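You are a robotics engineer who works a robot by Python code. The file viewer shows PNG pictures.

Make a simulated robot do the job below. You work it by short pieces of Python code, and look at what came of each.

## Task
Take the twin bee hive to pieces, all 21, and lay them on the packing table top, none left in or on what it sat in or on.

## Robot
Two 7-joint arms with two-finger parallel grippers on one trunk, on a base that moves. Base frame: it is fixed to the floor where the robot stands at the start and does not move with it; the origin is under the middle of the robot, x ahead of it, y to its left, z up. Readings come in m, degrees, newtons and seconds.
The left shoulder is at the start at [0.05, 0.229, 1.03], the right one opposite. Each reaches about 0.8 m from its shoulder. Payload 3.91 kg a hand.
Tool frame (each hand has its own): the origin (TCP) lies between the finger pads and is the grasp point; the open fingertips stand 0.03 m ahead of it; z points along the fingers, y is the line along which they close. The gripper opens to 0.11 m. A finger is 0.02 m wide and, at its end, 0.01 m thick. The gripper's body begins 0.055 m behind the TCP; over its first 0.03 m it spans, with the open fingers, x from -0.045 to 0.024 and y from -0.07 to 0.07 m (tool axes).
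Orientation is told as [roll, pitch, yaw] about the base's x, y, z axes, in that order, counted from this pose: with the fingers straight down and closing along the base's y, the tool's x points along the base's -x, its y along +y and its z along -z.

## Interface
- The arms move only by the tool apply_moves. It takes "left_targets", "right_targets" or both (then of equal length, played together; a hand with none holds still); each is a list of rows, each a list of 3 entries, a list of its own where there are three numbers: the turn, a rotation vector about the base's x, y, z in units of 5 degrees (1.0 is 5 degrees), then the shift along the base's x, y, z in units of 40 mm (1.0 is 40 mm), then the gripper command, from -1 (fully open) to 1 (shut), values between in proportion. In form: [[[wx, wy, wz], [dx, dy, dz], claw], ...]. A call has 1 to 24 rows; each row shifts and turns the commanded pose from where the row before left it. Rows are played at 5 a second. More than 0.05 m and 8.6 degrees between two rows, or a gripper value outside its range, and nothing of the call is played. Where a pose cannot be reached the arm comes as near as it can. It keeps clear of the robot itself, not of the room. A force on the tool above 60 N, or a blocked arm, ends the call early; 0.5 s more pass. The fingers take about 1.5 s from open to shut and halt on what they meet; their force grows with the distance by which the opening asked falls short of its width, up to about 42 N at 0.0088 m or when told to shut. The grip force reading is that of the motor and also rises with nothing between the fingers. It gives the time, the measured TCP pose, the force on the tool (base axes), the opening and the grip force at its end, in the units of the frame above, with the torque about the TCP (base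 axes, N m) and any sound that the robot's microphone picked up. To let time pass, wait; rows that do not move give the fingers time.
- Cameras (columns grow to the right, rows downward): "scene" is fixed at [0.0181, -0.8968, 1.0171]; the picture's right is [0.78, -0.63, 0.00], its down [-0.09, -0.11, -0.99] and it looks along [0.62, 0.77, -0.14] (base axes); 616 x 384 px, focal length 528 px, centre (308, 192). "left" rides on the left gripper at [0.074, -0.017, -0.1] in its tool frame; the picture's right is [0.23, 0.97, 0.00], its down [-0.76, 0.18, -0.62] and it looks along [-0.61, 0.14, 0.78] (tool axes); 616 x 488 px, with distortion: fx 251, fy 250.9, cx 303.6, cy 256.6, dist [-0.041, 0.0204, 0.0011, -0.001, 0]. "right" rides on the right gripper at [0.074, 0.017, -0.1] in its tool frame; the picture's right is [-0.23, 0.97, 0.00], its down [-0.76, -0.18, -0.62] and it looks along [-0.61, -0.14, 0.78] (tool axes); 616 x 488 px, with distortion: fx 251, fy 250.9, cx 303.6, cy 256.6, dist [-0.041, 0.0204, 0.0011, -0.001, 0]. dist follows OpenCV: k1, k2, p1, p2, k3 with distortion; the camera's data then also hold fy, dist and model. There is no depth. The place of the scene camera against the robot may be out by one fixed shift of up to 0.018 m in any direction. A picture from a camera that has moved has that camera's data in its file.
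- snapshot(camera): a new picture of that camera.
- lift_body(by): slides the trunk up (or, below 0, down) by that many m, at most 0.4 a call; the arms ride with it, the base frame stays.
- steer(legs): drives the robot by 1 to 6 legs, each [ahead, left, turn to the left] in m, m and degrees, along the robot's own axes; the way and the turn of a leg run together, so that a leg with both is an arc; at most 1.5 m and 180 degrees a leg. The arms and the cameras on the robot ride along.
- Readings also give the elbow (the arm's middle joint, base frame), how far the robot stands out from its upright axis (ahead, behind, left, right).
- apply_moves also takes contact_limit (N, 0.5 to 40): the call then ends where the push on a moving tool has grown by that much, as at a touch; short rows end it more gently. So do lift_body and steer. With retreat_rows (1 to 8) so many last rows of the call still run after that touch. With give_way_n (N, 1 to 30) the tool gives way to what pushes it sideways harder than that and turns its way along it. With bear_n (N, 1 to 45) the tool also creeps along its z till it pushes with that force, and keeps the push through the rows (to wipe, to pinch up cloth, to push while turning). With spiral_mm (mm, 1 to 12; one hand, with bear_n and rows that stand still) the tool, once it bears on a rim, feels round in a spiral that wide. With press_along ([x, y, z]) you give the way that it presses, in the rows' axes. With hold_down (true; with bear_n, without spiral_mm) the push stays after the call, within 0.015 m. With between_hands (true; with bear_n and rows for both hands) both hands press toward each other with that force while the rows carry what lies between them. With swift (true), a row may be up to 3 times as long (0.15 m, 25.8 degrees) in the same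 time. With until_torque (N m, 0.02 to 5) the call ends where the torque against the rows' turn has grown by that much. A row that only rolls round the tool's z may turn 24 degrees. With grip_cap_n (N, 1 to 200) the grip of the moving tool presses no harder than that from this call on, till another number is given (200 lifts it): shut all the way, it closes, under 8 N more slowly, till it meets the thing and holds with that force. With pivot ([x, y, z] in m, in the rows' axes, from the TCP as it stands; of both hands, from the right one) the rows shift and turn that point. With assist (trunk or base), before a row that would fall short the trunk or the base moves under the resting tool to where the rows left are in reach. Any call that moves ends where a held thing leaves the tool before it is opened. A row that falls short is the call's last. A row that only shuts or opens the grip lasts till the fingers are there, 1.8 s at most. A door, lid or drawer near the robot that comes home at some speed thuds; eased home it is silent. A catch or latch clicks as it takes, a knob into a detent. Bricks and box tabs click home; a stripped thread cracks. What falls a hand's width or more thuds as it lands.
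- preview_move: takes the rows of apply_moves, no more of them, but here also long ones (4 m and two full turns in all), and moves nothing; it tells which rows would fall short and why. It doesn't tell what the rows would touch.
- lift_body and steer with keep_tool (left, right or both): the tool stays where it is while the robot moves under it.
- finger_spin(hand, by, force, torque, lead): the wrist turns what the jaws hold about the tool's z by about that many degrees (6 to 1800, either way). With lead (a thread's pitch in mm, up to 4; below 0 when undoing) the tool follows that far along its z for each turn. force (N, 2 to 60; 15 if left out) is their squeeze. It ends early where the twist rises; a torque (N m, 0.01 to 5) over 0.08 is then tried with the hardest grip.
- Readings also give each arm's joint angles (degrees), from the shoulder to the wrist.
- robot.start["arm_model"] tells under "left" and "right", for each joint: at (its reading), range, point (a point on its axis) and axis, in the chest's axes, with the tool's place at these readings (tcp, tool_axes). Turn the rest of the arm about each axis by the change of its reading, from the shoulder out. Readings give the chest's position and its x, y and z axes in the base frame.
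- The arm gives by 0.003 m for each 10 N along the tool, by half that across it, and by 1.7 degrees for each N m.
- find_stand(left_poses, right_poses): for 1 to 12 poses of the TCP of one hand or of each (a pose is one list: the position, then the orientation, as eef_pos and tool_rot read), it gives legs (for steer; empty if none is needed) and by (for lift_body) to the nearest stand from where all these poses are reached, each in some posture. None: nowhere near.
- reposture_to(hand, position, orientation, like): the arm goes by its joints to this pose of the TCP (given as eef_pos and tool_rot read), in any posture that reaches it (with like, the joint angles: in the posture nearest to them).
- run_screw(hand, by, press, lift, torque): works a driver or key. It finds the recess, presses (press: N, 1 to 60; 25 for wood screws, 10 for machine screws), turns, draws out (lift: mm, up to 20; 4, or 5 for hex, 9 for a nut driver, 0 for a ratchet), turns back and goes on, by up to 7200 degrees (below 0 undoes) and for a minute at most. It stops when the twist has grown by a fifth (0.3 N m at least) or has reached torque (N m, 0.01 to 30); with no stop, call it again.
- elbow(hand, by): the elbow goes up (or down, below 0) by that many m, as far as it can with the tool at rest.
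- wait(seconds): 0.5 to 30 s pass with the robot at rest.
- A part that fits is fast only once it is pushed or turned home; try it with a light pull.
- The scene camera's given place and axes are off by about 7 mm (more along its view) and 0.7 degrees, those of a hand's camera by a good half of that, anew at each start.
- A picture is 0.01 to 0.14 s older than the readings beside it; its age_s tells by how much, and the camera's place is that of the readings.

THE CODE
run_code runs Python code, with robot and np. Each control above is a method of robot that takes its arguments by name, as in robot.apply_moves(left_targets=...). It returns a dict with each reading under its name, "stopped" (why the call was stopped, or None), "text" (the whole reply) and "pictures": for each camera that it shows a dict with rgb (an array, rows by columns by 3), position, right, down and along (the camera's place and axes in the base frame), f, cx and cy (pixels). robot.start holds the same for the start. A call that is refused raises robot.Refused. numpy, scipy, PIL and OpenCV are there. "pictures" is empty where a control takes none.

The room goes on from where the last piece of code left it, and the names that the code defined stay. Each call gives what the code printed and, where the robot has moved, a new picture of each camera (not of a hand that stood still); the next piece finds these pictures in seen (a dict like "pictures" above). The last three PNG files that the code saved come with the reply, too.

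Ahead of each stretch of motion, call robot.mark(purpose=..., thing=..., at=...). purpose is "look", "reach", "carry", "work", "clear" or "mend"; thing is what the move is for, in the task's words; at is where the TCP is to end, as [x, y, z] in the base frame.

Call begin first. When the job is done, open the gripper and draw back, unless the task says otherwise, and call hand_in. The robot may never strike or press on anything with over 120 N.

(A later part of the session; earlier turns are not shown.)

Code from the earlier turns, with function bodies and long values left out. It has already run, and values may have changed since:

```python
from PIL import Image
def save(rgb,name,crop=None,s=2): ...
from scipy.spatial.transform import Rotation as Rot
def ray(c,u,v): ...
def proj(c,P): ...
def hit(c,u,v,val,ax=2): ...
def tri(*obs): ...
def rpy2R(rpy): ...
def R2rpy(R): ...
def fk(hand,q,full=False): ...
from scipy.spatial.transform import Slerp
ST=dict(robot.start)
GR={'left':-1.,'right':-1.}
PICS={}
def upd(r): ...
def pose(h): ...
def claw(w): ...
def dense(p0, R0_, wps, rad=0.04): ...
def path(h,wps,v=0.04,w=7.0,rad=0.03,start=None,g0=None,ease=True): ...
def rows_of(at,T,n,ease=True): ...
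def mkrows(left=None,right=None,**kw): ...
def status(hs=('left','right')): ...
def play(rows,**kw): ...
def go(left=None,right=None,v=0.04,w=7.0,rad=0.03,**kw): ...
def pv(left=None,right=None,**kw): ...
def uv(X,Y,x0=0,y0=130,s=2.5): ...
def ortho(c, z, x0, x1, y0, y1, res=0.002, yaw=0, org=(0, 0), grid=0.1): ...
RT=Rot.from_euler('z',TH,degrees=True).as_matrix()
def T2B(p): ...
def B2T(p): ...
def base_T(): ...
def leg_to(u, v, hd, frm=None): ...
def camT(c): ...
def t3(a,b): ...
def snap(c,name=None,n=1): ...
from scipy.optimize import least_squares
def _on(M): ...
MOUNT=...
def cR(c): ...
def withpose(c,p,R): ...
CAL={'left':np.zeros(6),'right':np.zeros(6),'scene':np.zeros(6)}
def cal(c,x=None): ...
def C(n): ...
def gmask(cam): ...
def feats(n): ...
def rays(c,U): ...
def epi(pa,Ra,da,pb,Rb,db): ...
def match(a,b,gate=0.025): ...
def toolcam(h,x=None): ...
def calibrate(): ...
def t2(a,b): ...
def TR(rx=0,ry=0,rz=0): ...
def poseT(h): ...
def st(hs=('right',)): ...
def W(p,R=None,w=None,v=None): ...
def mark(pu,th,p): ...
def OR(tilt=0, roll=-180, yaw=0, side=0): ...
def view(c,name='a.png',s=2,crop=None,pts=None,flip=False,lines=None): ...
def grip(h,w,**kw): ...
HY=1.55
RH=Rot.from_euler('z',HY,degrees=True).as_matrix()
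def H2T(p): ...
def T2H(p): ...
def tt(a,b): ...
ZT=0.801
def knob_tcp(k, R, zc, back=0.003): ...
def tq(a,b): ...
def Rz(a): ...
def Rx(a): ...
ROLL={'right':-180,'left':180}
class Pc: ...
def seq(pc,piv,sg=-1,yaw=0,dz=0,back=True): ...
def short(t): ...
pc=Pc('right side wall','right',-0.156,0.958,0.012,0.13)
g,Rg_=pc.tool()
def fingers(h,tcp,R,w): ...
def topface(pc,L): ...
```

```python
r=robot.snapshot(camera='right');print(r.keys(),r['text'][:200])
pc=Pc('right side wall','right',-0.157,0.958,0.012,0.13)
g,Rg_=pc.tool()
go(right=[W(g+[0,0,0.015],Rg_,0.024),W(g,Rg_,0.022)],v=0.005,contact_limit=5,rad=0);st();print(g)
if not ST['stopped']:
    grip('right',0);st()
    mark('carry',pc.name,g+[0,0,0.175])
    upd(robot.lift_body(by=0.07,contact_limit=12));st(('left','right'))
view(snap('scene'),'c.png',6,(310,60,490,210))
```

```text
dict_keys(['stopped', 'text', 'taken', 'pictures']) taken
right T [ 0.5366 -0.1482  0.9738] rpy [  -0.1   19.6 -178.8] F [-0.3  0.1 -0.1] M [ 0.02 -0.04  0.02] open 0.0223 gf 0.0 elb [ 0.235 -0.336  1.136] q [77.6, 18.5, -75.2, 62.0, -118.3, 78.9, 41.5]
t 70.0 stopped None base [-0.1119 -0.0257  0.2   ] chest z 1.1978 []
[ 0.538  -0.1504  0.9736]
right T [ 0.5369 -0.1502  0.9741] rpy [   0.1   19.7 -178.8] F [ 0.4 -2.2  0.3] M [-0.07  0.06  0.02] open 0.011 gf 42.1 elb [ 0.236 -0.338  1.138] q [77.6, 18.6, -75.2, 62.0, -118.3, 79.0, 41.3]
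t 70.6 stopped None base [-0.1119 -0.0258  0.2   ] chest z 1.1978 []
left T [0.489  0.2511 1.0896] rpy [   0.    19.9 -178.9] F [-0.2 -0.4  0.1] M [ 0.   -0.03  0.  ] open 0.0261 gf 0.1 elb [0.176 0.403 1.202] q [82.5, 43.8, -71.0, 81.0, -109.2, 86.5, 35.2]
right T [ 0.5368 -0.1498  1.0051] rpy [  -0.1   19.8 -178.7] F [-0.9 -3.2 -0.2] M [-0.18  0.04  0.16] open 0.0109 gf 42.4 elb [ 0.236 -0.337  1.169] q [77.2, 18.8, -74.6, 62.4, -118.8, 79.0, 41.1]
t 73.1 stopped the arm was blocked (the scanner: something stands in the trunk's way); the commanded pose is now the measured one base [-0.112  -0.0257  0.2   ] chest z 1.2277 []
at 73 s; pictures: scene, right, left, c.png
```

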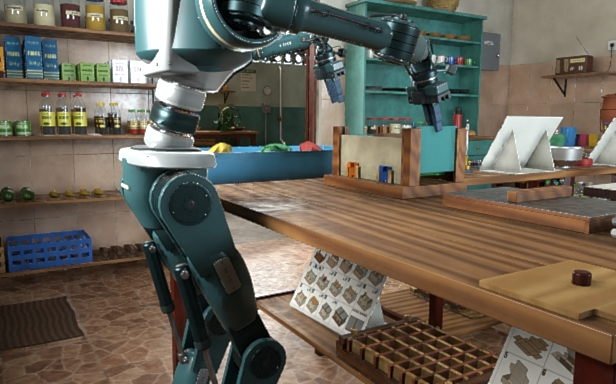

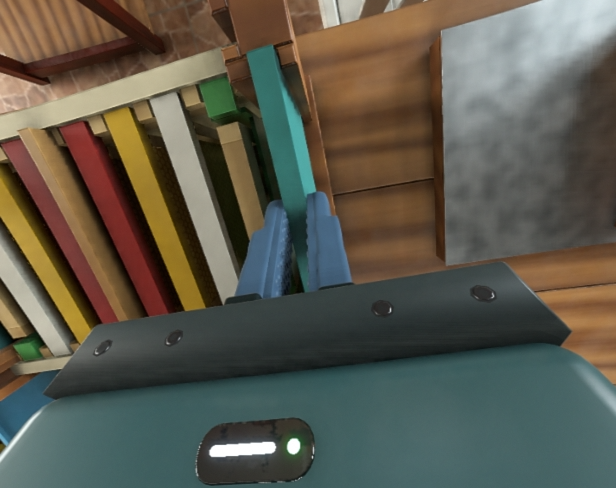

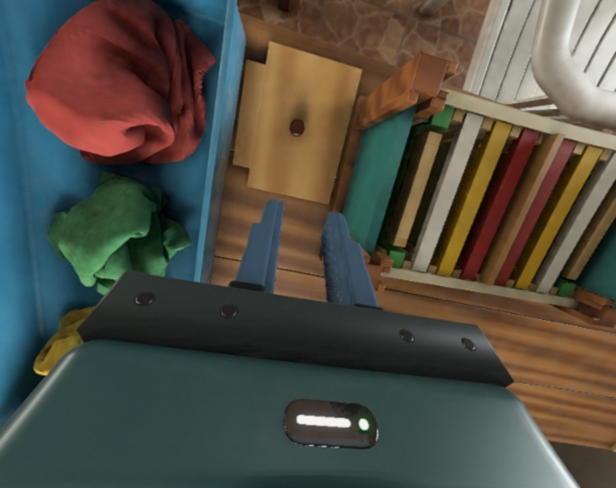

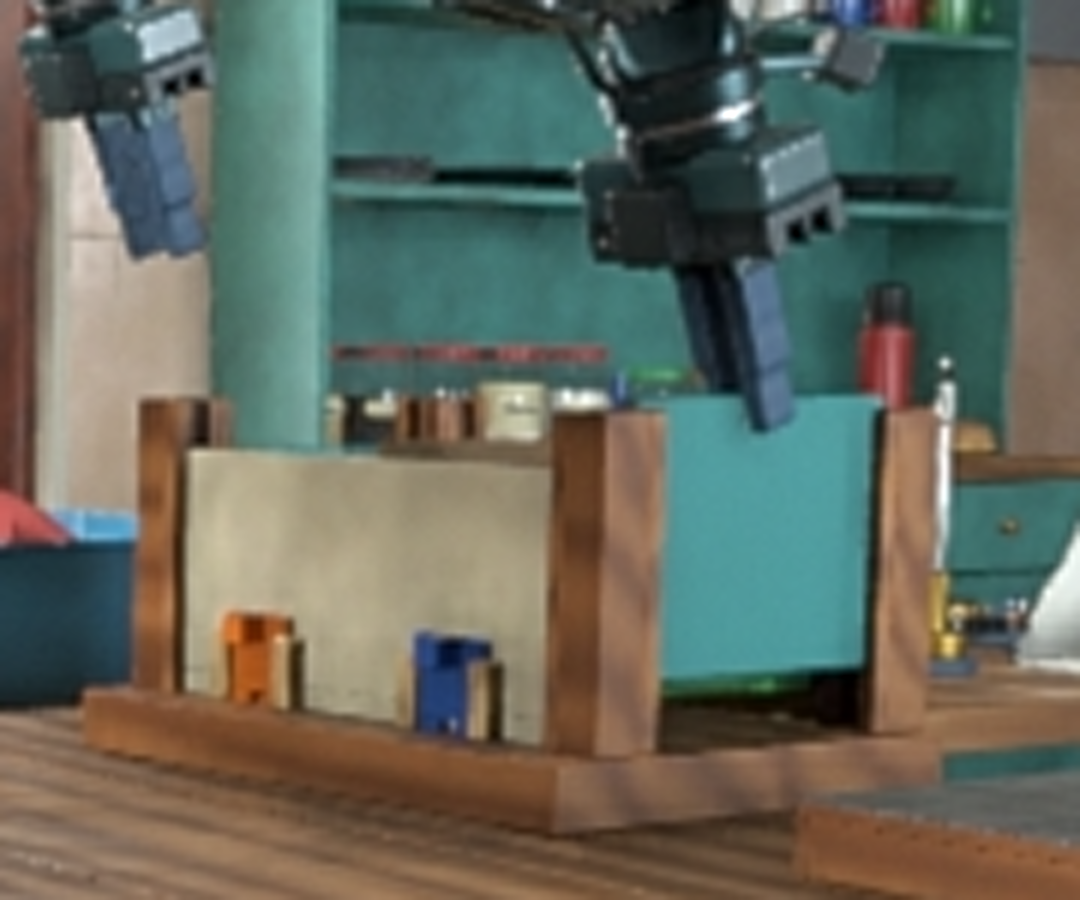

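```python
CMD={h:pose(h) for h in('left','right')}
def resync(hs=('left','right')):
    for h in hs: CMD[h]=pose(h)
def mkrows(left=None,right=None,**kw):
    pl={h:path(h,wp,start=CMD[h],**kw) for h,wp in(('left',left),('right',right)) if wp}
    T=max(t for a,t in pl.values());n=max(1,int(np.ceil(T-1e-6)))
    if n>=2:n+=1
    return {h+'_targets':rows_of(a,t,n) for h,(a,t) in pl.items()}
def play(rows,**kw):
    n=len(next(iter(rows.values())));k=int(np.ceil(n/24));sz=int(np.ceil(n/k))
    for i in range(0,n,sz):
        part={a:b[i:i+sz] for a,b in rows.items()}
        r=upd(robot.apply_moves(**part,**kw))
        for a,b in part.items():
            h=a.split('_')[0];GR[h]=b[-1][2];p,R=CMD[h]
            for x in b: p=p+np.array(x[1])*0.04;R=Rot.from_rotvec(np.array(x[0])*5,degrees=True).as_matrix()@R
            CMD[h]=(p,R)
            if r['stopped']: resync((h,))
            else:
                e=pose(h)[0]-p
                if np.linalg.norm(e)>0.005: print('  tracking error',h,RT.T@e)
        if r['stopped']: print('STOPPED:',r['stopped']);break
    return r
def cmdT(h): return B2T(CMD[h][0])
p=cmdT('right')
go(right=[W(p+[0,-0.0008,0.01],Rg_),W(p+[0,-0.0008,0.135],Rg_)],v=0.005,contact_limit=10,rad=0);st()
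s=snap('scene','S13',3);view('S13','c.png',6,(310,40,490,210));view('S13','b.png',5,(100,130,300,330))
snap('left','L13',3);view('L13','a.png',3,(300,0,616,330))
```

```text
right T [ 0.5368 -0.1506  1.1382] rpy [  -0.3   20.1 -178.5] F [ 0.6 -0.2 -0.4] M [0.02 0.02 0.02] open 0.0109 gf 41.9 elb [ 0.242 -0.331  1.233] q [89.8, 17.4, -70.5, 60.4, -112.7, 91.0, 38.3]
t 79.8 stopped None base [-0.1119 -0.0257  0.2   ] chest z 1.2276 []
at 80 s; pictures: scene, right, c.png, b.png, a.png
```

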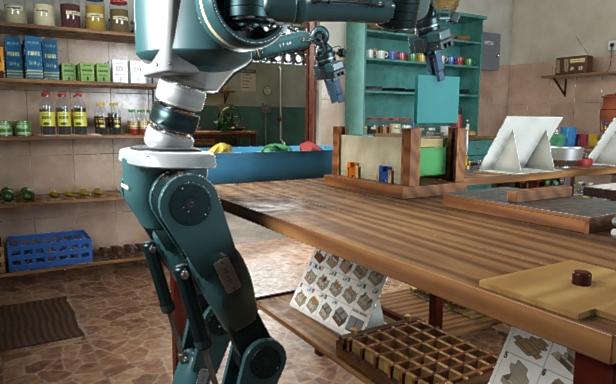

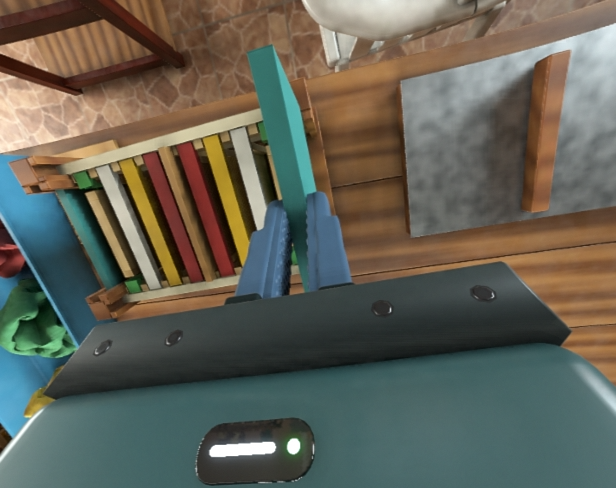

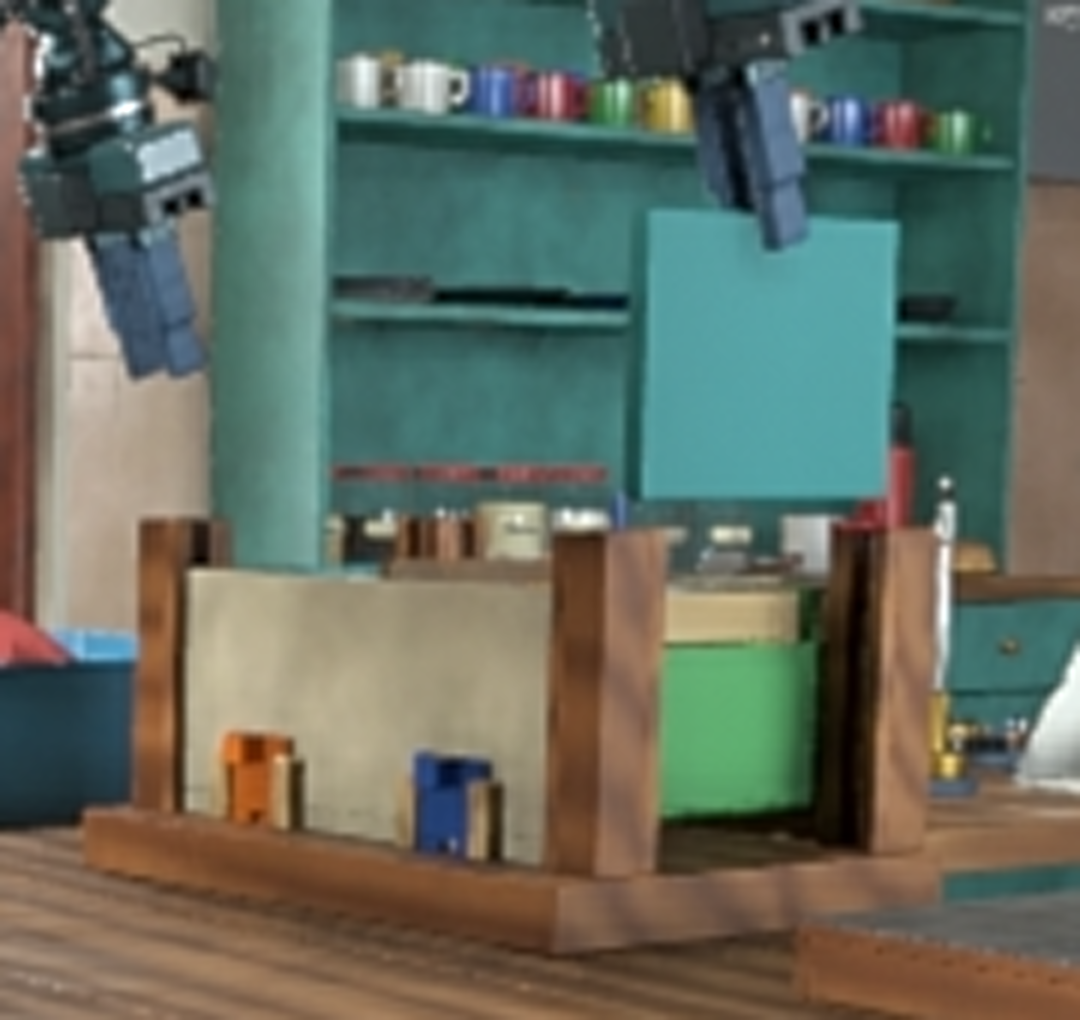

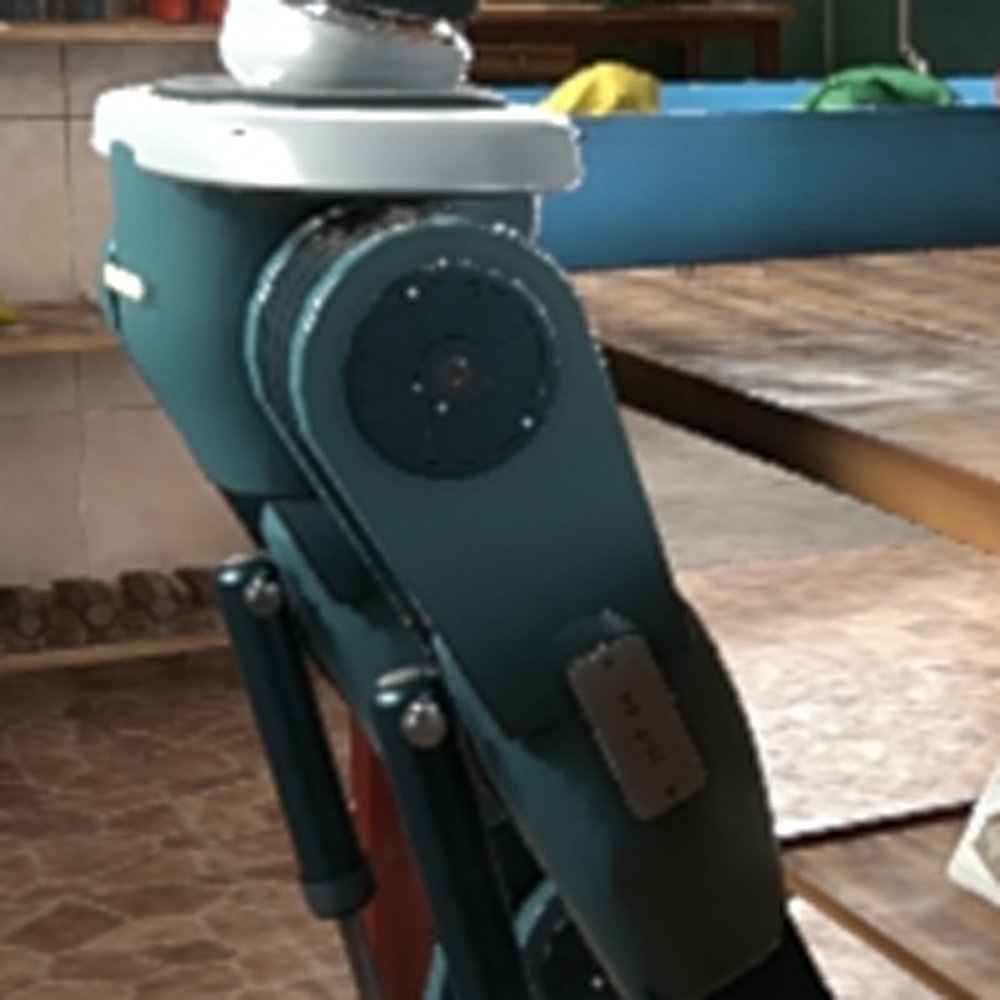

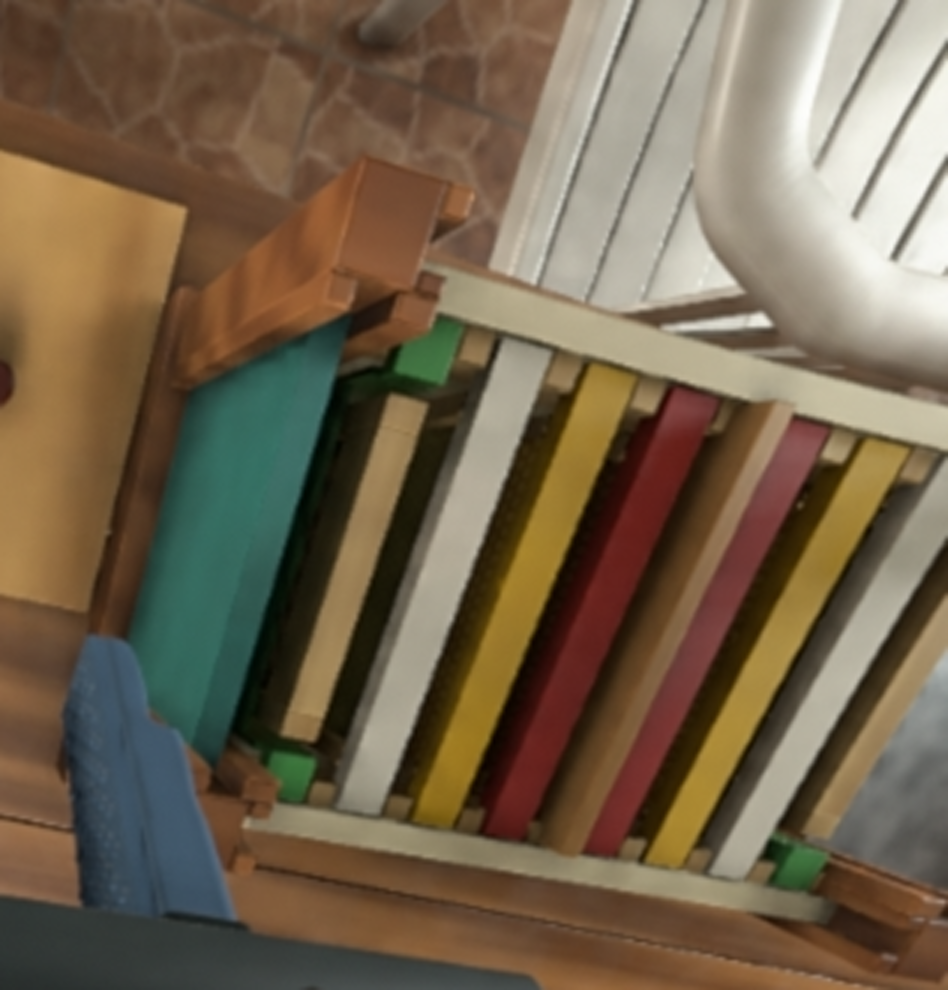

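```python
S=PICS['S13']
obs=[(H2T([-0.105,-0.171,0.984]),(310+607/6,40+533/6)),(H2T([0.105,-0.171,0.984]),(310+940/6,40+530/6)),(H2T([-0.105,0.171,0.984]),(310+141/6,40+521/6)),
     ([0.118,-0.837,0.821],(582,272)),([0.4344,-0.291,0.83],(310+800/6,40+927/6)),([0.2115,-0.765,0.808],(603.5,262.3)),([0.023,-0.765,0.808],(479.5,278))]
obs=obs[:5]+obs[6:]
def f(x):
    c=camT(cal(S,x));return np.r_[(proj(c,[o[0] for o in obs])-[o[1] for o in obs]).ravel()/0.7,x[:3]/0.012,x[3:]/0.012]
s_=least_squares(f,np.zeros(6),x_scale=0.01);CAL['scene']=s_.x;print(s_.x,s_.fun.round(1))
def hitH(c,X,Y,val,ax):
    o,d=ray(c,X,Y);o=T2H(o);d=RH.T@d;return o+d*(val-o[ax])/d[ax]
c=C('S13');cv=lambda X,Y:(310+X/6,40+Y/6)
for nm,px,y in(('wall top front',(648,210),-0.163),('wall bot front',(641,497),-0.163),('wall top back',(898,224),-0.163),('wall bot back',(890,497),-0.163),('feeder top',(740,642),-0.134),('feeder bottom',(740,812),-0.134),('insert top',(740,588),-0.129),('base top corner',(557,880),-0.175),('base bot corner',(555,953),-0.175)):
    print(nm,hitH(c,*cv(*px),y,1))
for X,Y in((600,340),(672,575),(750,720)): print('thigh',[hit(c,100+X/5,130+Y/5,v,1).round(3) for v in(-0.026,-0.09,-0.12)])
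```

```text
[ 0.0102 -0.005  -0.006   0.0139  0.0184 -0.001 ] [-0.  -0.4  0.5  0.1  0.6  0.4 -0.4 -0.3 -1.4 -0.7  0.8  0.8  0.9 -0.4
 -0.5  1.2  1.5 -0.1]
wall top front [-0.0793 -0.163   1.1204]
wall bot front [-0.078  -0.163   0.9987]
wall top back [ 0.0758 -0.163   1.1221]
wall bot back [ 0.0781 -0.163   0.9992]
feeder top [ 0.0151 -0.134   0.9328]
feeder bottom [ 0.0191 -0.134   0.8542]
insert top [ 0.019  -0.129   0.9573]
base top corner [-0.1315 -0.175   0.836 ]
base bot corner [-0.1314 -0.175   0.8045]
thigh [array([-0.026, -0.026,  0.819]), array([-0.051, -0.09 ,  0.829]), array([-0.063, -0.12 ,  0.833])]
thigh [array([ 0.009, -0.026,  0.701]), array([-0.018, -0.09 ,  0.717]), array([-0.031, -0.12 ,  0.724])]
thigh [array([ 0.05 , -0.026,  0.622]), array([ 0.021, -0.09 ,  0.642]), array([ 0.007, -0.12 ,  0.652])]
at 80 s; pictures: none, as the robot has not moved
```

```python
ZT=0.7995
pc.H=0.122
def carry_wps(pc,piv,sg,yaw=0,phi=40,via=None):
    a,Ra=pc.laypose(piv,sg,phi,yaw,dz=0.0015);p0=cmdT(pc.h);R0_=CMD[pc.h][1]
    sl=Slerp([0,1],Rot.from_matrix([R0_,Ra]));L=[]
    for q,f in via: L.append(W(q,sl(f).as_matrix()))
    return L+[W(a+[0,0,0.04],Ra),W(a+[0,0,0.012],Ra,None,0.025),W(a,Ra,None,0.008)],a,Ra
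def lower_wps(pc,piv,sg,yaw=0,phi=40,op=0.055,out=0.014):
    a,Ra=pc.laypose(piv,sg,phi,yaw,dz=0.0015);ph=np.radians(phi);e=np.array([np.cos(ph),np.sin(ph)]);n=np.array([np.sin(ph),-np.cos(ph)])
    F1=(pc.H-pc.depth)*e+n*((op-pc.taub)/2)+[0,0.0015];hF=0.01*np.cos(ph)+0.003;m=0.006
    Tz=hF+m*e[1];F2=np.array([np.sqrt(pc.H**2-Tz**2)-m*e[0],hF]);d=F2-F1
    wv=Rz(yaw)@np.array([0,-sg,0.]);up=np.array([0,0,1.])
    b=a+wv*d[0]+up*d[1];c=b+wv*out
    return [W(b,Ra,op,0.012),W(c,Ra,op,0.007),W(c+wv*0.012+up*0.035,Ra,op,0.025)],c+wv*0.012+up*0.035
piv=(0.318,-0.915)
wp,a,Ra=carry_wps(pc,piv,-1,via=[([0.45,-0.33,1.14],0.15),([0.33,-0.68,1.04],0.8)])
lw,end=lower_wps(pc,piv,-1)
print(a,[B2T(x[0]) for x in lw]);t=pv(right=wp+lw);print(t)
if t.startswith('every'):
    mark('carry',pc.name,a)
    go(right=wp,v=0.045,rad=0.06);st()
    snap('right','R14',2)
    view(snap('scene'),'c.png',4,(416,120,616,330))
```

```text
[ 0.3105 -0.8134  0.8941] [array([ 0.3105, -0.7919,  0.8515]), array([ 0.3105, -0.7779,  0.8515]), array([ 0.3105, -0.7659,  0.8865])]
every row is in reach
right T [ 0.3112 -0.8114  0.8931] rpy [  51.4   12.6 -164.2] F [ 0.6 -0.4  1.1] M [-0.09  0.14  0.01] open 0.0109 gf 42.7 elb [ 0.024 -0.55   1.172] q [55.2, 75.1, -91.7, 54.2, -146.5, 32.2, 21.1]
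t 84.4 stopped None base [-0.1119 -0.0257  0.3   ] chest z 1.2275 []
at 84 s; pictures: scene, right, c.png
```

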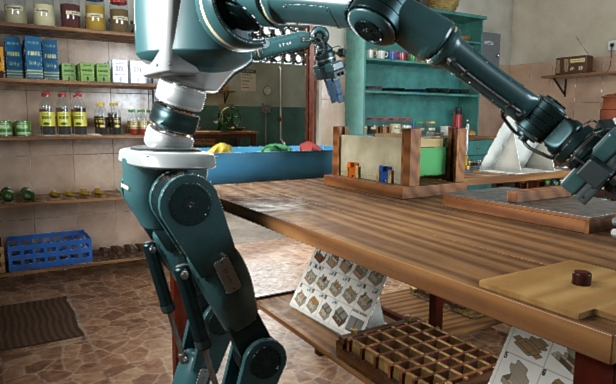

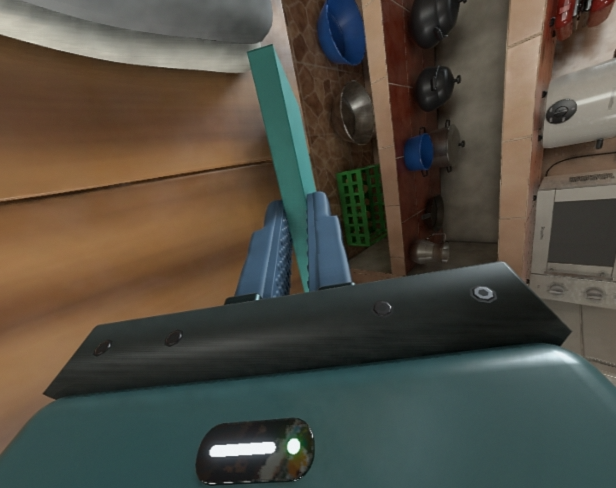

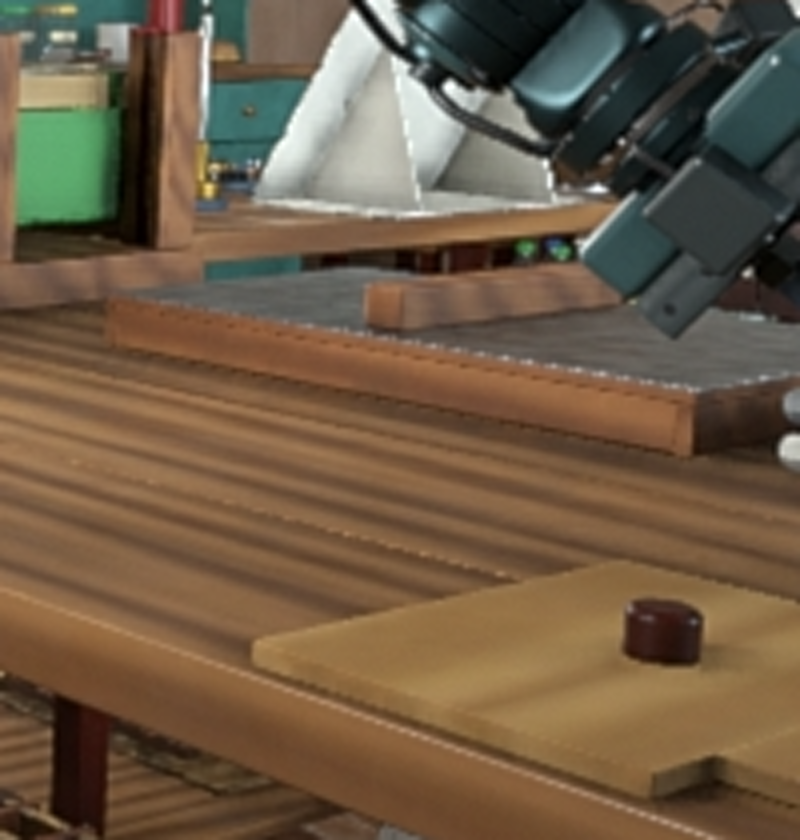

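```python
grip('right',0.055);st();snap('right','R15',1)
go(right=lw[:1],rad=0.005);st();snap('right','R16',1)
mark('clear',pc.name,end)
go(right=lw[1:],rad=0.005);st();snap('right','R17',2);print(ST['text'])
Image.fromarray(np.hstack([PICS[n]['rgb'][:330,120:480] for n in('R15','R16','R17')])).resize((1620,495),Image.BICUBIC).save('a.png')
```

```text
right T [ 0.3106 -0.8119  0.8934] rpy [  52.    12.7 -164.2] F [ 0.7  0.1 -0.2] M [ 0.03 -0.01  0.  ] open 0.0548 gf 0.5 elb [ 0.024 -0.55   1.171] q [54.8, 75.1, -91.6, 54.4, -147.9, 32.1, 22.6]
t 85.4 stopped None base [-0.1119 -0.0257  0.2   ] chest z 1.2274 []
right T [ 0.3103 -0.7907  0.8505] rpy [  52.    12.7 -164.2] F [-0.5 -0.4 -1.3] M [0.02 0.   0.  ] open 0.0548 gf 0.7 elb [ 0.038 -0.541  1.149] q [49.6, 70.9, -91.3, 53.0, -154.9, 32.4, 32.8]
t 86.8 stopped None base [-0.1119 -0.0257  0.2   ] chest z 1.2274 []
right T [ 0.3092 -0.7657  0.8856] rpy [  51.9   12.9 -164.2] F [-0.2  0.4  0.3] M [0.03 0.02 0.  ] open 0.0548 gf 0.0 elb [ 0.009 -0.557  1.172] q [52.2, 77.9, -89.3, 67.2, -155.4, 40.8, 31.5]
t 88.3 stopped None base [-0.1119 -0.0257  0.3   ] chest z 1.2274 []
time: 88.3
left_eef_pos: [1.1813, 0.4033, 1.09]
left_tool_rot: [0.0, 19.9, 173.7]
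left_wrist_force: [0.0, -0.2, -0.6]
left_torque: [-0.03, -0.01, 0.0]
left_opening: 0.0261
left_finger_force: 0.1
left_joint angles: [82.7, 43.8, -70.9, 81.0, -109.2, 86.6, 35.2]
left_elbow: [0.8907, 0.5938, 1.2016]
right_eef_pos: [0.872, -0.5821, 0.8856]
right_tool_rot: [51.9, 12.9, -171.6]
right_wrist_force: [-0.2, 0.4, 0.3]
right_torque: [0.03, 0.02, 0.0]
right_opening: 0.0548
right_finger_force: 0.0
right_joint angles: [52.2, 77.9, -89.3, 67.2, -155.4, 40.8, 31.5]
right_elbow: [0.6015, -0.3362, 1.1724]
right joints allow a turn about the tool's z of: [150.0, -220.0]
trunk travel left (down, up): [-0.448, 0.055]
robot x, y, heading: [0.5497, 0.2059, -7.1]
stands out: [0.656, 0.295, 0.5, 0.788]
chest position: [0.5522, 0.2029, 1.2274]
chest axes: [[0.9924, -0.1227, 0.0], [0.1227, 0.9924, 0.0], [0.0, 0.0, 1.0]]
stops so far: 1
at 88 s; pictures: scene, right, a.png
```

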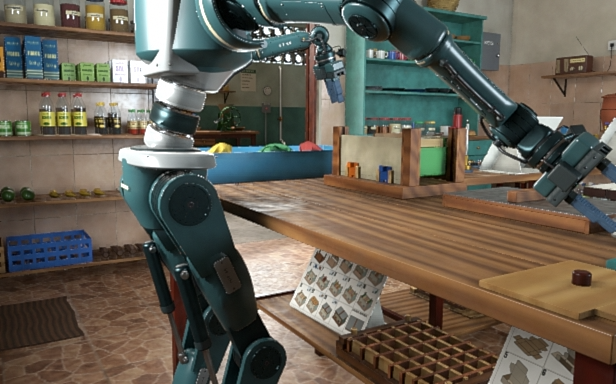

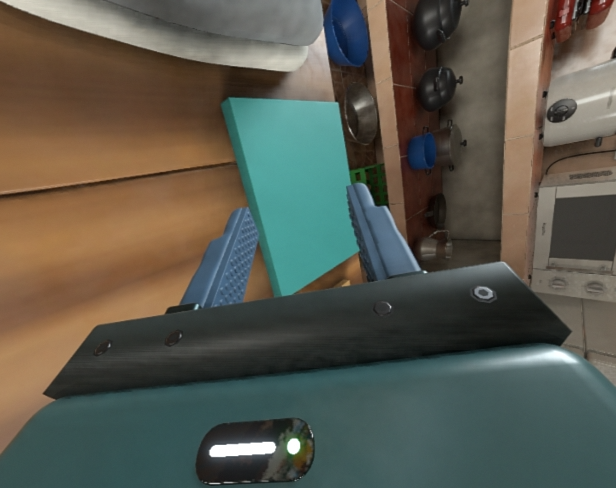

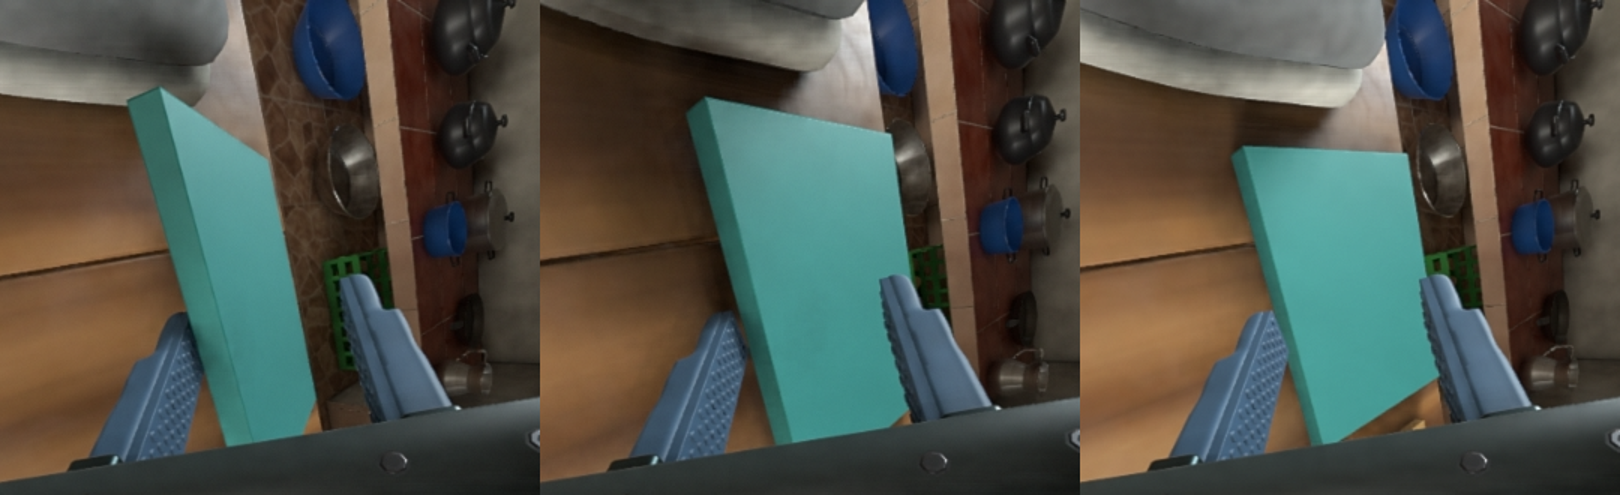

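```python
c=C('R17');print([hit(c,*px,ZT+0.012).round(4) for px in((229,97.5),(338,102),(282,296))])
c=C('R16');print([hit(c,120+(X-540)/1.5,Y/1.5,ZT+0.012).round(4) for X,Y in((706,97),(891,134))])
def seq(pc,piv,sg=-1,yaw=0,um=0.30,zm=1.03):
    g,Rg_=pc.tool();up=g+[0,0,pc.H+0.03];a,Ra=pc.laypose(piv,sg,40,yaw);lw,end=lower_wps(pc,piv,sg,yaw)
    sl=Slerp([0,1],Rot.from_matrix([Rg_,Ra]))
    L=[W([0.40,-0.3,1.08],Rg_),W(g+[0,0,0.03],Rg_),W(g),W(up),W([0.36,up[1]*0.8+a[1]*0.2,up[2]],sl(0.2).as_matrix()),W([um*0.5+a[0]*0.5,a[1]*0.8+up[1]*0.2,0.97],Ra),W(a+[0,0,0.035],Ra),W(a)]+[W(B2T(x[0])) for x in lw[1:]]+[W(end+[0.1,0,0.04]),W([0.40,g[1],1.06],Rg_)]
    return L
for piv,sg,yaw in(((0.11,0.02),1,0),((0.11,-0.04),1,0),((0.11,-0.15),1,0),((0.11,-0.27),1,0),((0.11,-0.39),1,0),((0.11,-0.51),1,0),((0.11,-0.63),1,0),((0.14,-0.69),1,-90),((0.31,-0.52),1,0),((0.31,-0.64),1,0),((0.31,-0.77),-1,0),((0.31,-0.65),-1,0)):
    print(piv,sg,yaw,short(pv(right=seq(Pc('w','right',-0.089,0.956,0.018,0.103),piv,sg,yaw),v=0.14,w=25)))
```

```text
[array([ 0.3977, -0.7979,  0.8115]), array([ 0.3982, -0.9207,  0.8115]), array([ 0.2464, -0.7976,  0.8115])]
[array([ 0.4024, -0.8053,  0.8115]), array([ 0.3974, -0.9203,  0.8115])]
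(0.11, 0.02) 1 0 every row is in reach
(0.11, -0.04) 1 0 every row is in reach
(0.11, -0.15) 1 0 every row is in reach
(0.11, -0.27) 1 0 every row is in reach
(0.11, -0.39) 1 0 every row is in reach
(0.11, -0.51) 1 0 every row is in reach
(0.11, -0.63) 1 0 right hand would fall short: row 14, 15, 16 (row 14: the arm is stretched; short by 0.072 m and 0.0 degrees; another posture of the arm reaches the last pose; with assist the robot looks for a place from which the rows are in reac
(0.14, -0.69) 1 -90 every row is in reach
(0.31, -0.52) 1 0 right hand would fall short: row 13, 14, 15 (row 13: the arm is stretched; short by 0.033 m and 0.0 degrees; another posture of the arm reaches the last pose; with assist the robot looks for a place from which the rows are in reac
(0.31, -0.64) 1 0 right hand would fall short: row 13, 14, 15, 16 (row 13: the arm is stretched; short by 0.107 m and 0.0 degrees; another posture of the arm reaches the last pose; with assist the robot looks for a place from which the rows are in 
(0.31, -0.77) -1 0 every row is in reach
(0.31, -0.65) -1 0 every row is in reach
at 88 s; pictures: scene
```

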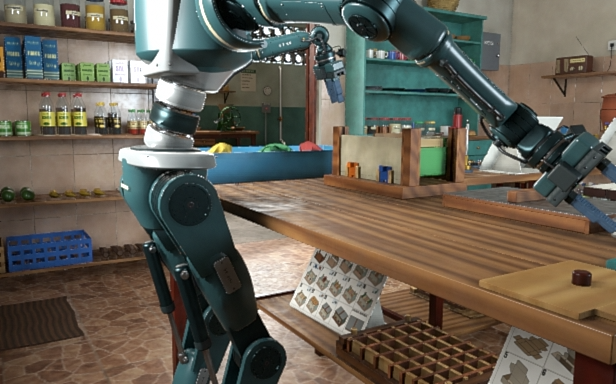

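```python
c=C('R15');print('after opening: bottom upper corner',hit(c,120+268/1.5,158/1.5,0.398,0),'top lower corner',hit(c,120+127/1.5,100/1.5,0.398,0))
c=C('R16');print('lowered: bottom upper corner',hit(c,120+(891-540)/1.5,134/1.5,0.398,0),'top lower corner',hit(c,120+(687-540)/1.5,114/1.5,0.398,0))
DONE=['roof','right cover','left cover','right side wall']
def approach(pc,op,via=(),hover=0.024):
    g,Rg_=pc.tool();mark('reach',pc.name,g);R0_=CMD[pc.h][1];sl=Slerp([0,1],Rot.from_matrix([R0_,Rg_]))
    wp=[W(q,sl(f).as_matrix(),op if f>0.5 else None) for q,f in via]+[W(g+[-0.006,0,hover+0.04],Rg_,op),W(g+[0,0,hover],Rg_,op,0.018)]
    t=pv(**{pc.h:wp+[W(g)]})
    if not t.startswith('every'): print(t);return False
    go(**{pc.h:wp},v=0.045,rad=0.05);st((pc.h,));return True
def check(pc,L,name='chk',crop=(130,0,490,310)):
    snap(pc.h,name,3);c=C(name);p,R=poseT(pc.h)
    im=ortho(c,pc.P[2],-0.06,0.10,-0.06,0.06,0.0002,HY,pc.P[:2],grid=0.01)
    Image.fromarray(im).save('b.png');view(name,s=3,crop=crop,lines=topface(pc,L))
    print('tcp in piece frame',pc.R.T@(p-pc.P),'cam-based',pc.R.T@(B2T(PICS[name]['position']-cR(PICS[name])@MOUNT[pc.h][1].T@MOUNT[pc.h][0])-pc.P),'want',pc.g)
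pc=Pc('white frame (right)','right',-0.0887,0.956,0.018,0.103)
approach(pc,0.0235,via=[([0.33,-0.66,0.98],0.3),([0.44,-0.27,1.07],0.9)]);check(pc,0.167)
```

```text
after opening: bottom upper corner [ 0.398  -0.9204  0.8102] top lower corner [ 0.398  -0.81    0.8565]
lowered: bottom upper corner [ 0.398  -0.9224  0.8102] top lower corner [ 0.398  -0.7982  0.8078]
right T [ 0.5378 -0.0816  0.9973] rpy [   0.1   19.9 -178.4] F [-0.3  0.4  0.2] M [ 0.01 -0.01 -0.02] open 0.0232 gf 0.1 elb [ 0.245 -0.283  1.17 ] q [77.5, 8.3, -75.9, 54.4, -120.9, 78.1, 44.1]
t 92.8 stopped None base [-0.1119 -0.0257  0.2   ] chest z 1.23 []
tcp in piece frame [-0.0059  0.0005  0.0413] cam-based [-0.0082 -0.0004  0.042 ] want [-0.0075  0.      0.0156]
at 93 s; pictures: scene, right, b.png, a.png
```

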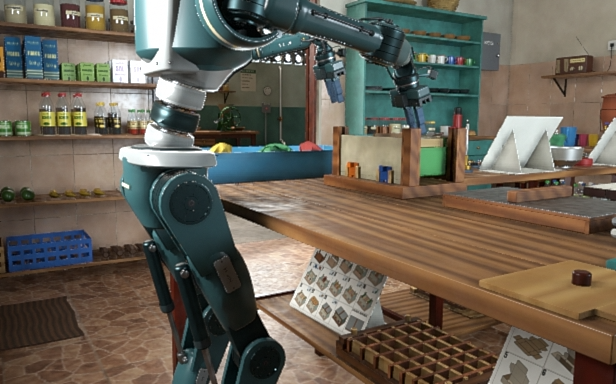

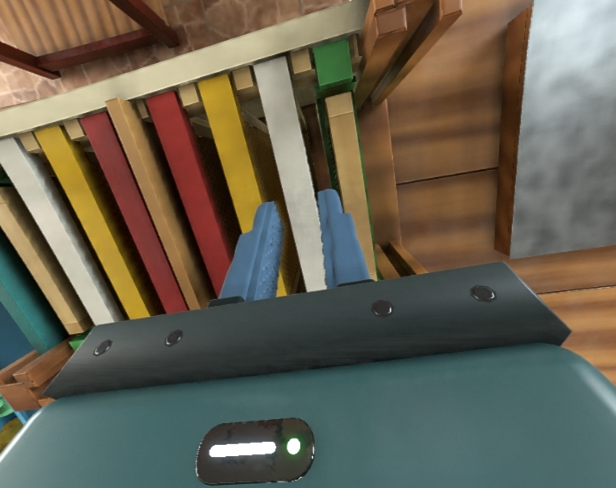

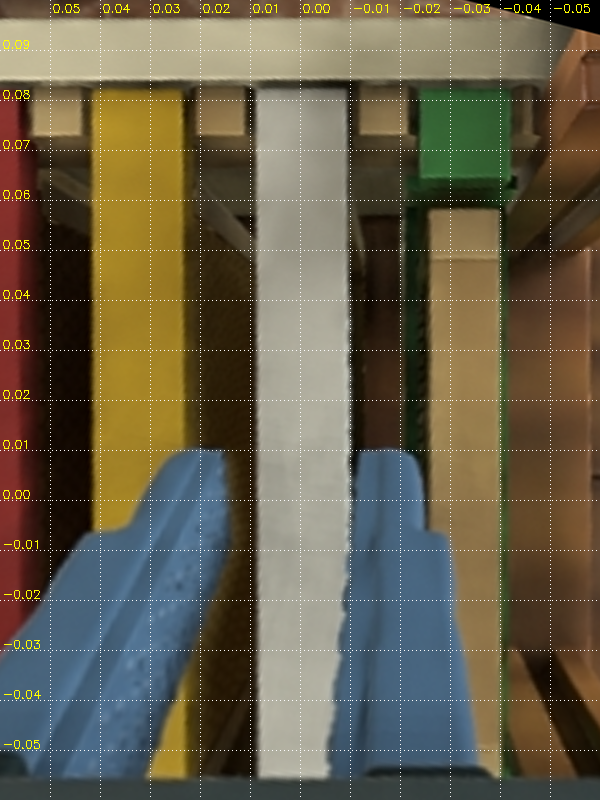

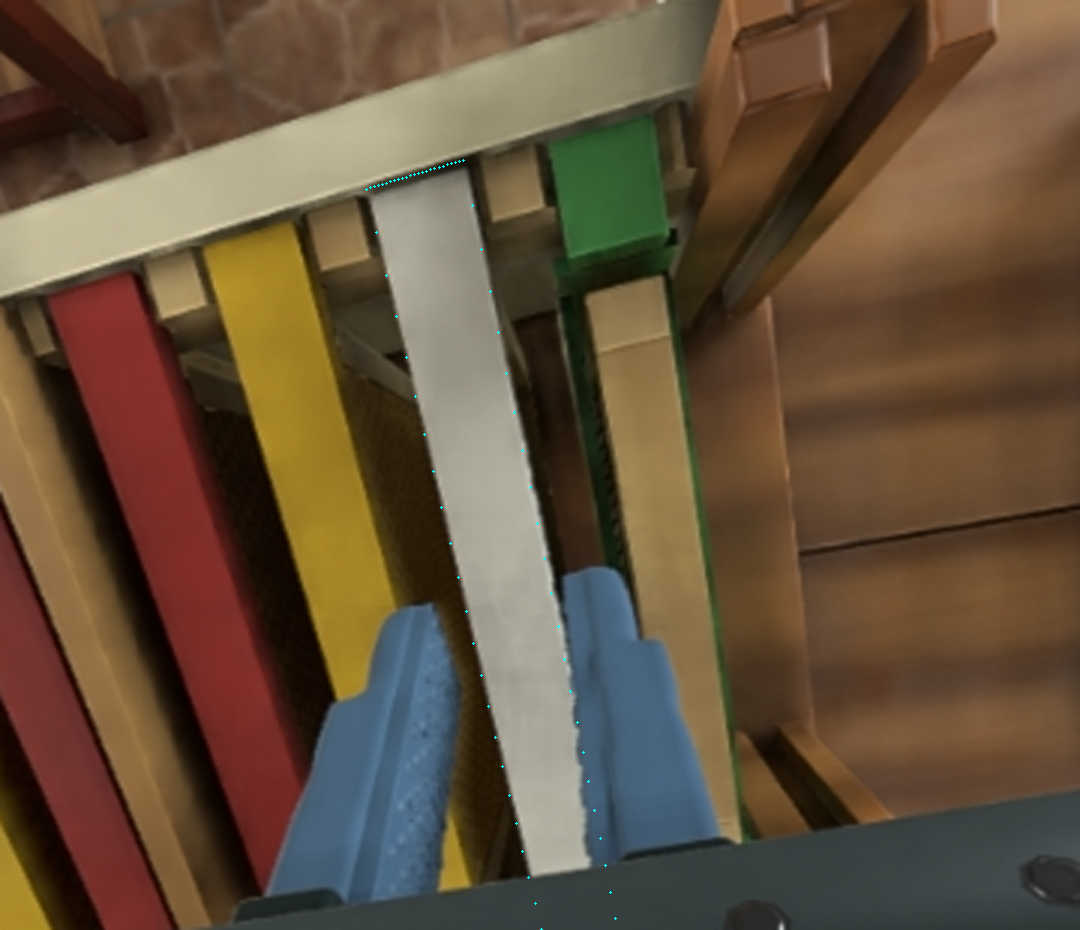

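```python
def take(pc,op,dy=0,first=0.016):
    h=pc.h;g,Rg_=pc.tool();g=g+pc.R@np.array([0,dy,0])
    go(**{h:[W(g,Rg_,op)]},v=0.005,contact_limit=5,rad=0);st((h,))
    if ST['stopped']: return False
    grip(h,0);st((h,))
    if abs(ST[h+'_opening']-pc.tau)>0.004: print('odd opening');return False
    mark('carry',pc.name,g+[0,0,pc.H+0.025])
    if first:
        go(**{h:[W(g+[0,0,first])]},v=0.005,contact_limit=10,rad=0);st((h,))
    return not ST['stopped']
if take(pc,0.0235,-0.0003):
    p=cmdT('right');go(right=[W(p+[0,0,0.112])],v=0.016);st()
    snap('scene','S18',3);view('S18','c.png',6,(310,40,490,210))
    c=C('S18');print(proj(c,[pc.P+[0,0,0.128],pc.P+[0,0,0.128-0.103]])*6-[310*6,240])
```

```text
right T [ 0.5384 -0.0825  0.97  ] rpy [   0.1   19.9 -178.4] F [ 0.6 -0.   0. ] M [ 0.01  0.03 -0.01] open 0.0232 gf 0.1 elb [ 0.244 -0.279  1.154] q [75.3, 7.7, -76.9, 52.7, -121.9, 75.2, 43.9]
t 94.5 stopped None base [-0.1119 -0.0257  0.2   ] chest z 1.2299 []
right T [ 0.5384 -0.0824  0.9705] rpy [   0.1   19.9 -178.4] F [-0.1  0.2  0.2] M [0.   0.04 0.04] open 0.0168 gf 42.1 elb [ 0.241 -0.275  1.159] q [75.3, 7.7, -76.8, 52.7, -121.9, 75.3, 43.9]
t 95.1 stopped None base [-0.1119 -0.0257  0.2   ] chest z 1.2299 []
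right T [ 0.5362 -0.0822  0.9866] rpy [   0.1   19.9 -178.4] F [-1.5 -0.4 -1.3] M [0.03 0.02 0.01] open 0.0168 gf 41.6 elb [ 0.244 -0.279  1.163] q [76.7, 8.0, -76.3, 53.8, -121.2, 76.9, 44.1]
t 96.4 stopped None base [-0.1119 -0.0257  0.2   ] chest z 1.2299 []
right T [ 0.5359 -0.0815  1.0993] rpy [   0.1   19.9 -178.4] F [-0.5  0.7 -1.2] M [-0.03 -0.    0.03] open 0.0168 gf 42.0 elb [ 0.253 -0.279  1.222] q [86.9, 7.9, -72.6, 54.7, -116.0, 87.4, 42.6]
t 98.4 stopped None base [-0.112  -0.0257  0.2   ] chest z 1.2299 []
[[656.4566 310.8707]
 [649.1634 535.1307]]
at 98 s; pictures: scene, right, c.png
```

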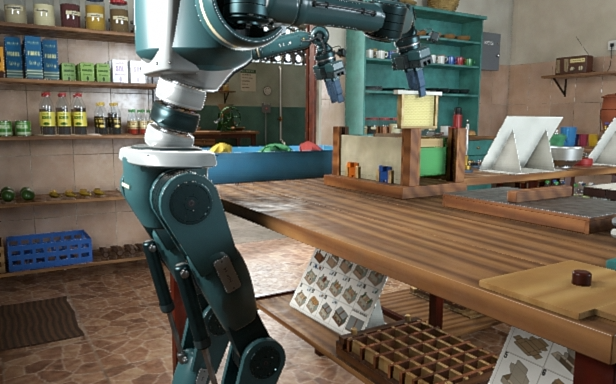

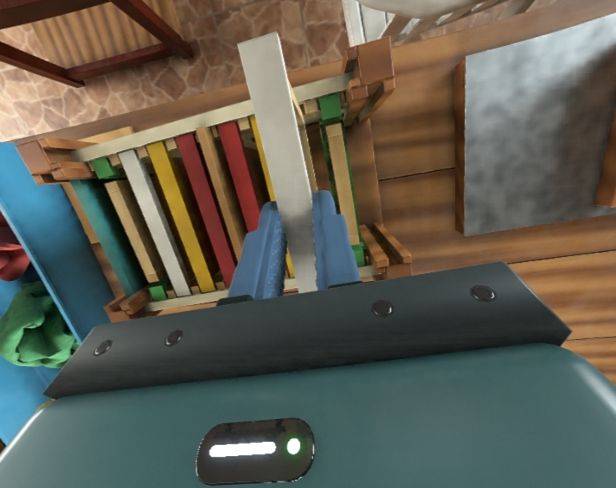

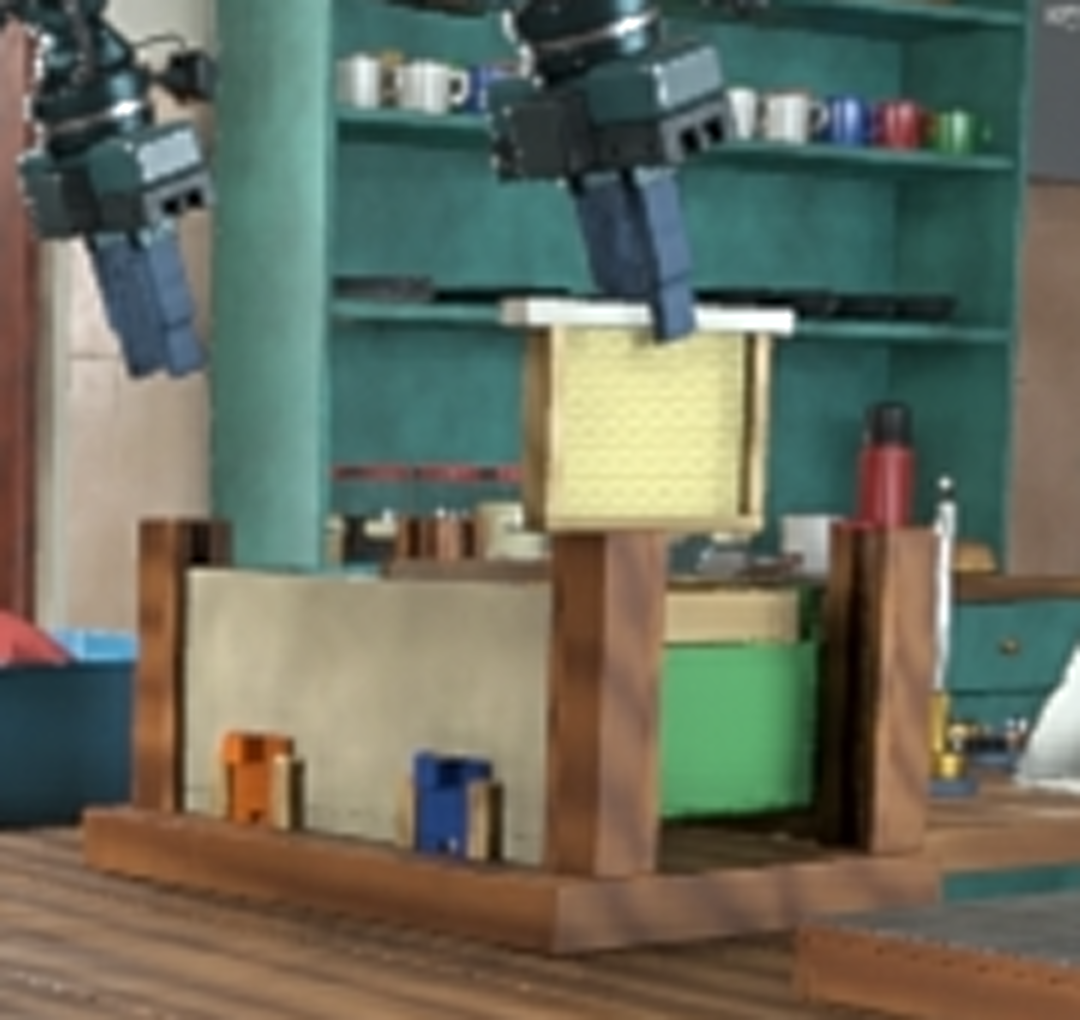

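```python
pc.H=0.104;PHI=36
def carry(pc,piv,sg,via,yaw=0,phi=None,pre=()):
    phi=phi or PHI;h=pc.h
    wp,a,Ra=carry_wps(pc,piv,sg,yaw,phi,via=via);lw,end=lower_wps(pc,piv,sg,yaw,phi)
    wp=list(pre)+wp
    t=pv(**{h:wp+lw},rad=0.05,v=0.045)
    if not t.startswith('every'): print(t);return False
    mark('carry',pc.name,a);go(**{h:wp},v=0.045,rad=0.05);st((h,))
    pc.lay=(piv,sg,yaw,phi);return not ST['stopped']
def release(pc,op=0.055,shots=False):
    h=pc.h;lw,end=lower_wps(pc,*pc.lay,op=op)
    grip(h,op)
    if shots: snap(h,'r1',1)
    go(**{h:lw[:1]},rad=0.005);st((h,))
    if shots: snap(h,'r2',1)
    mark('clear',pc.name,end);go(**{h:lw[1:]},rad=0.005);st((h,));DONE.append(pc.name)
    n=('L' if h=='left' else 'R')+'lay%d'%len(DONE);snap(h,n,2);return n
if carry(pc,(0.112,0.0),1,[([0.31,-0.09,1.10],0.3),([0.19,-0.10,0.98],0.95)]):
    view(snap('scene'),'c.png',4,(160,60,460,270))
```

```text
right hand would fall short: row 12, 13 (row 12: joint 4 at its end (1 is at the shoulder); short by 0.032 m and 1.0 degrees; another posture of the arm reaches the last pose; with assist the robot looks for a place from which the rows are in reach)
at 98 s; pictures: scene
```

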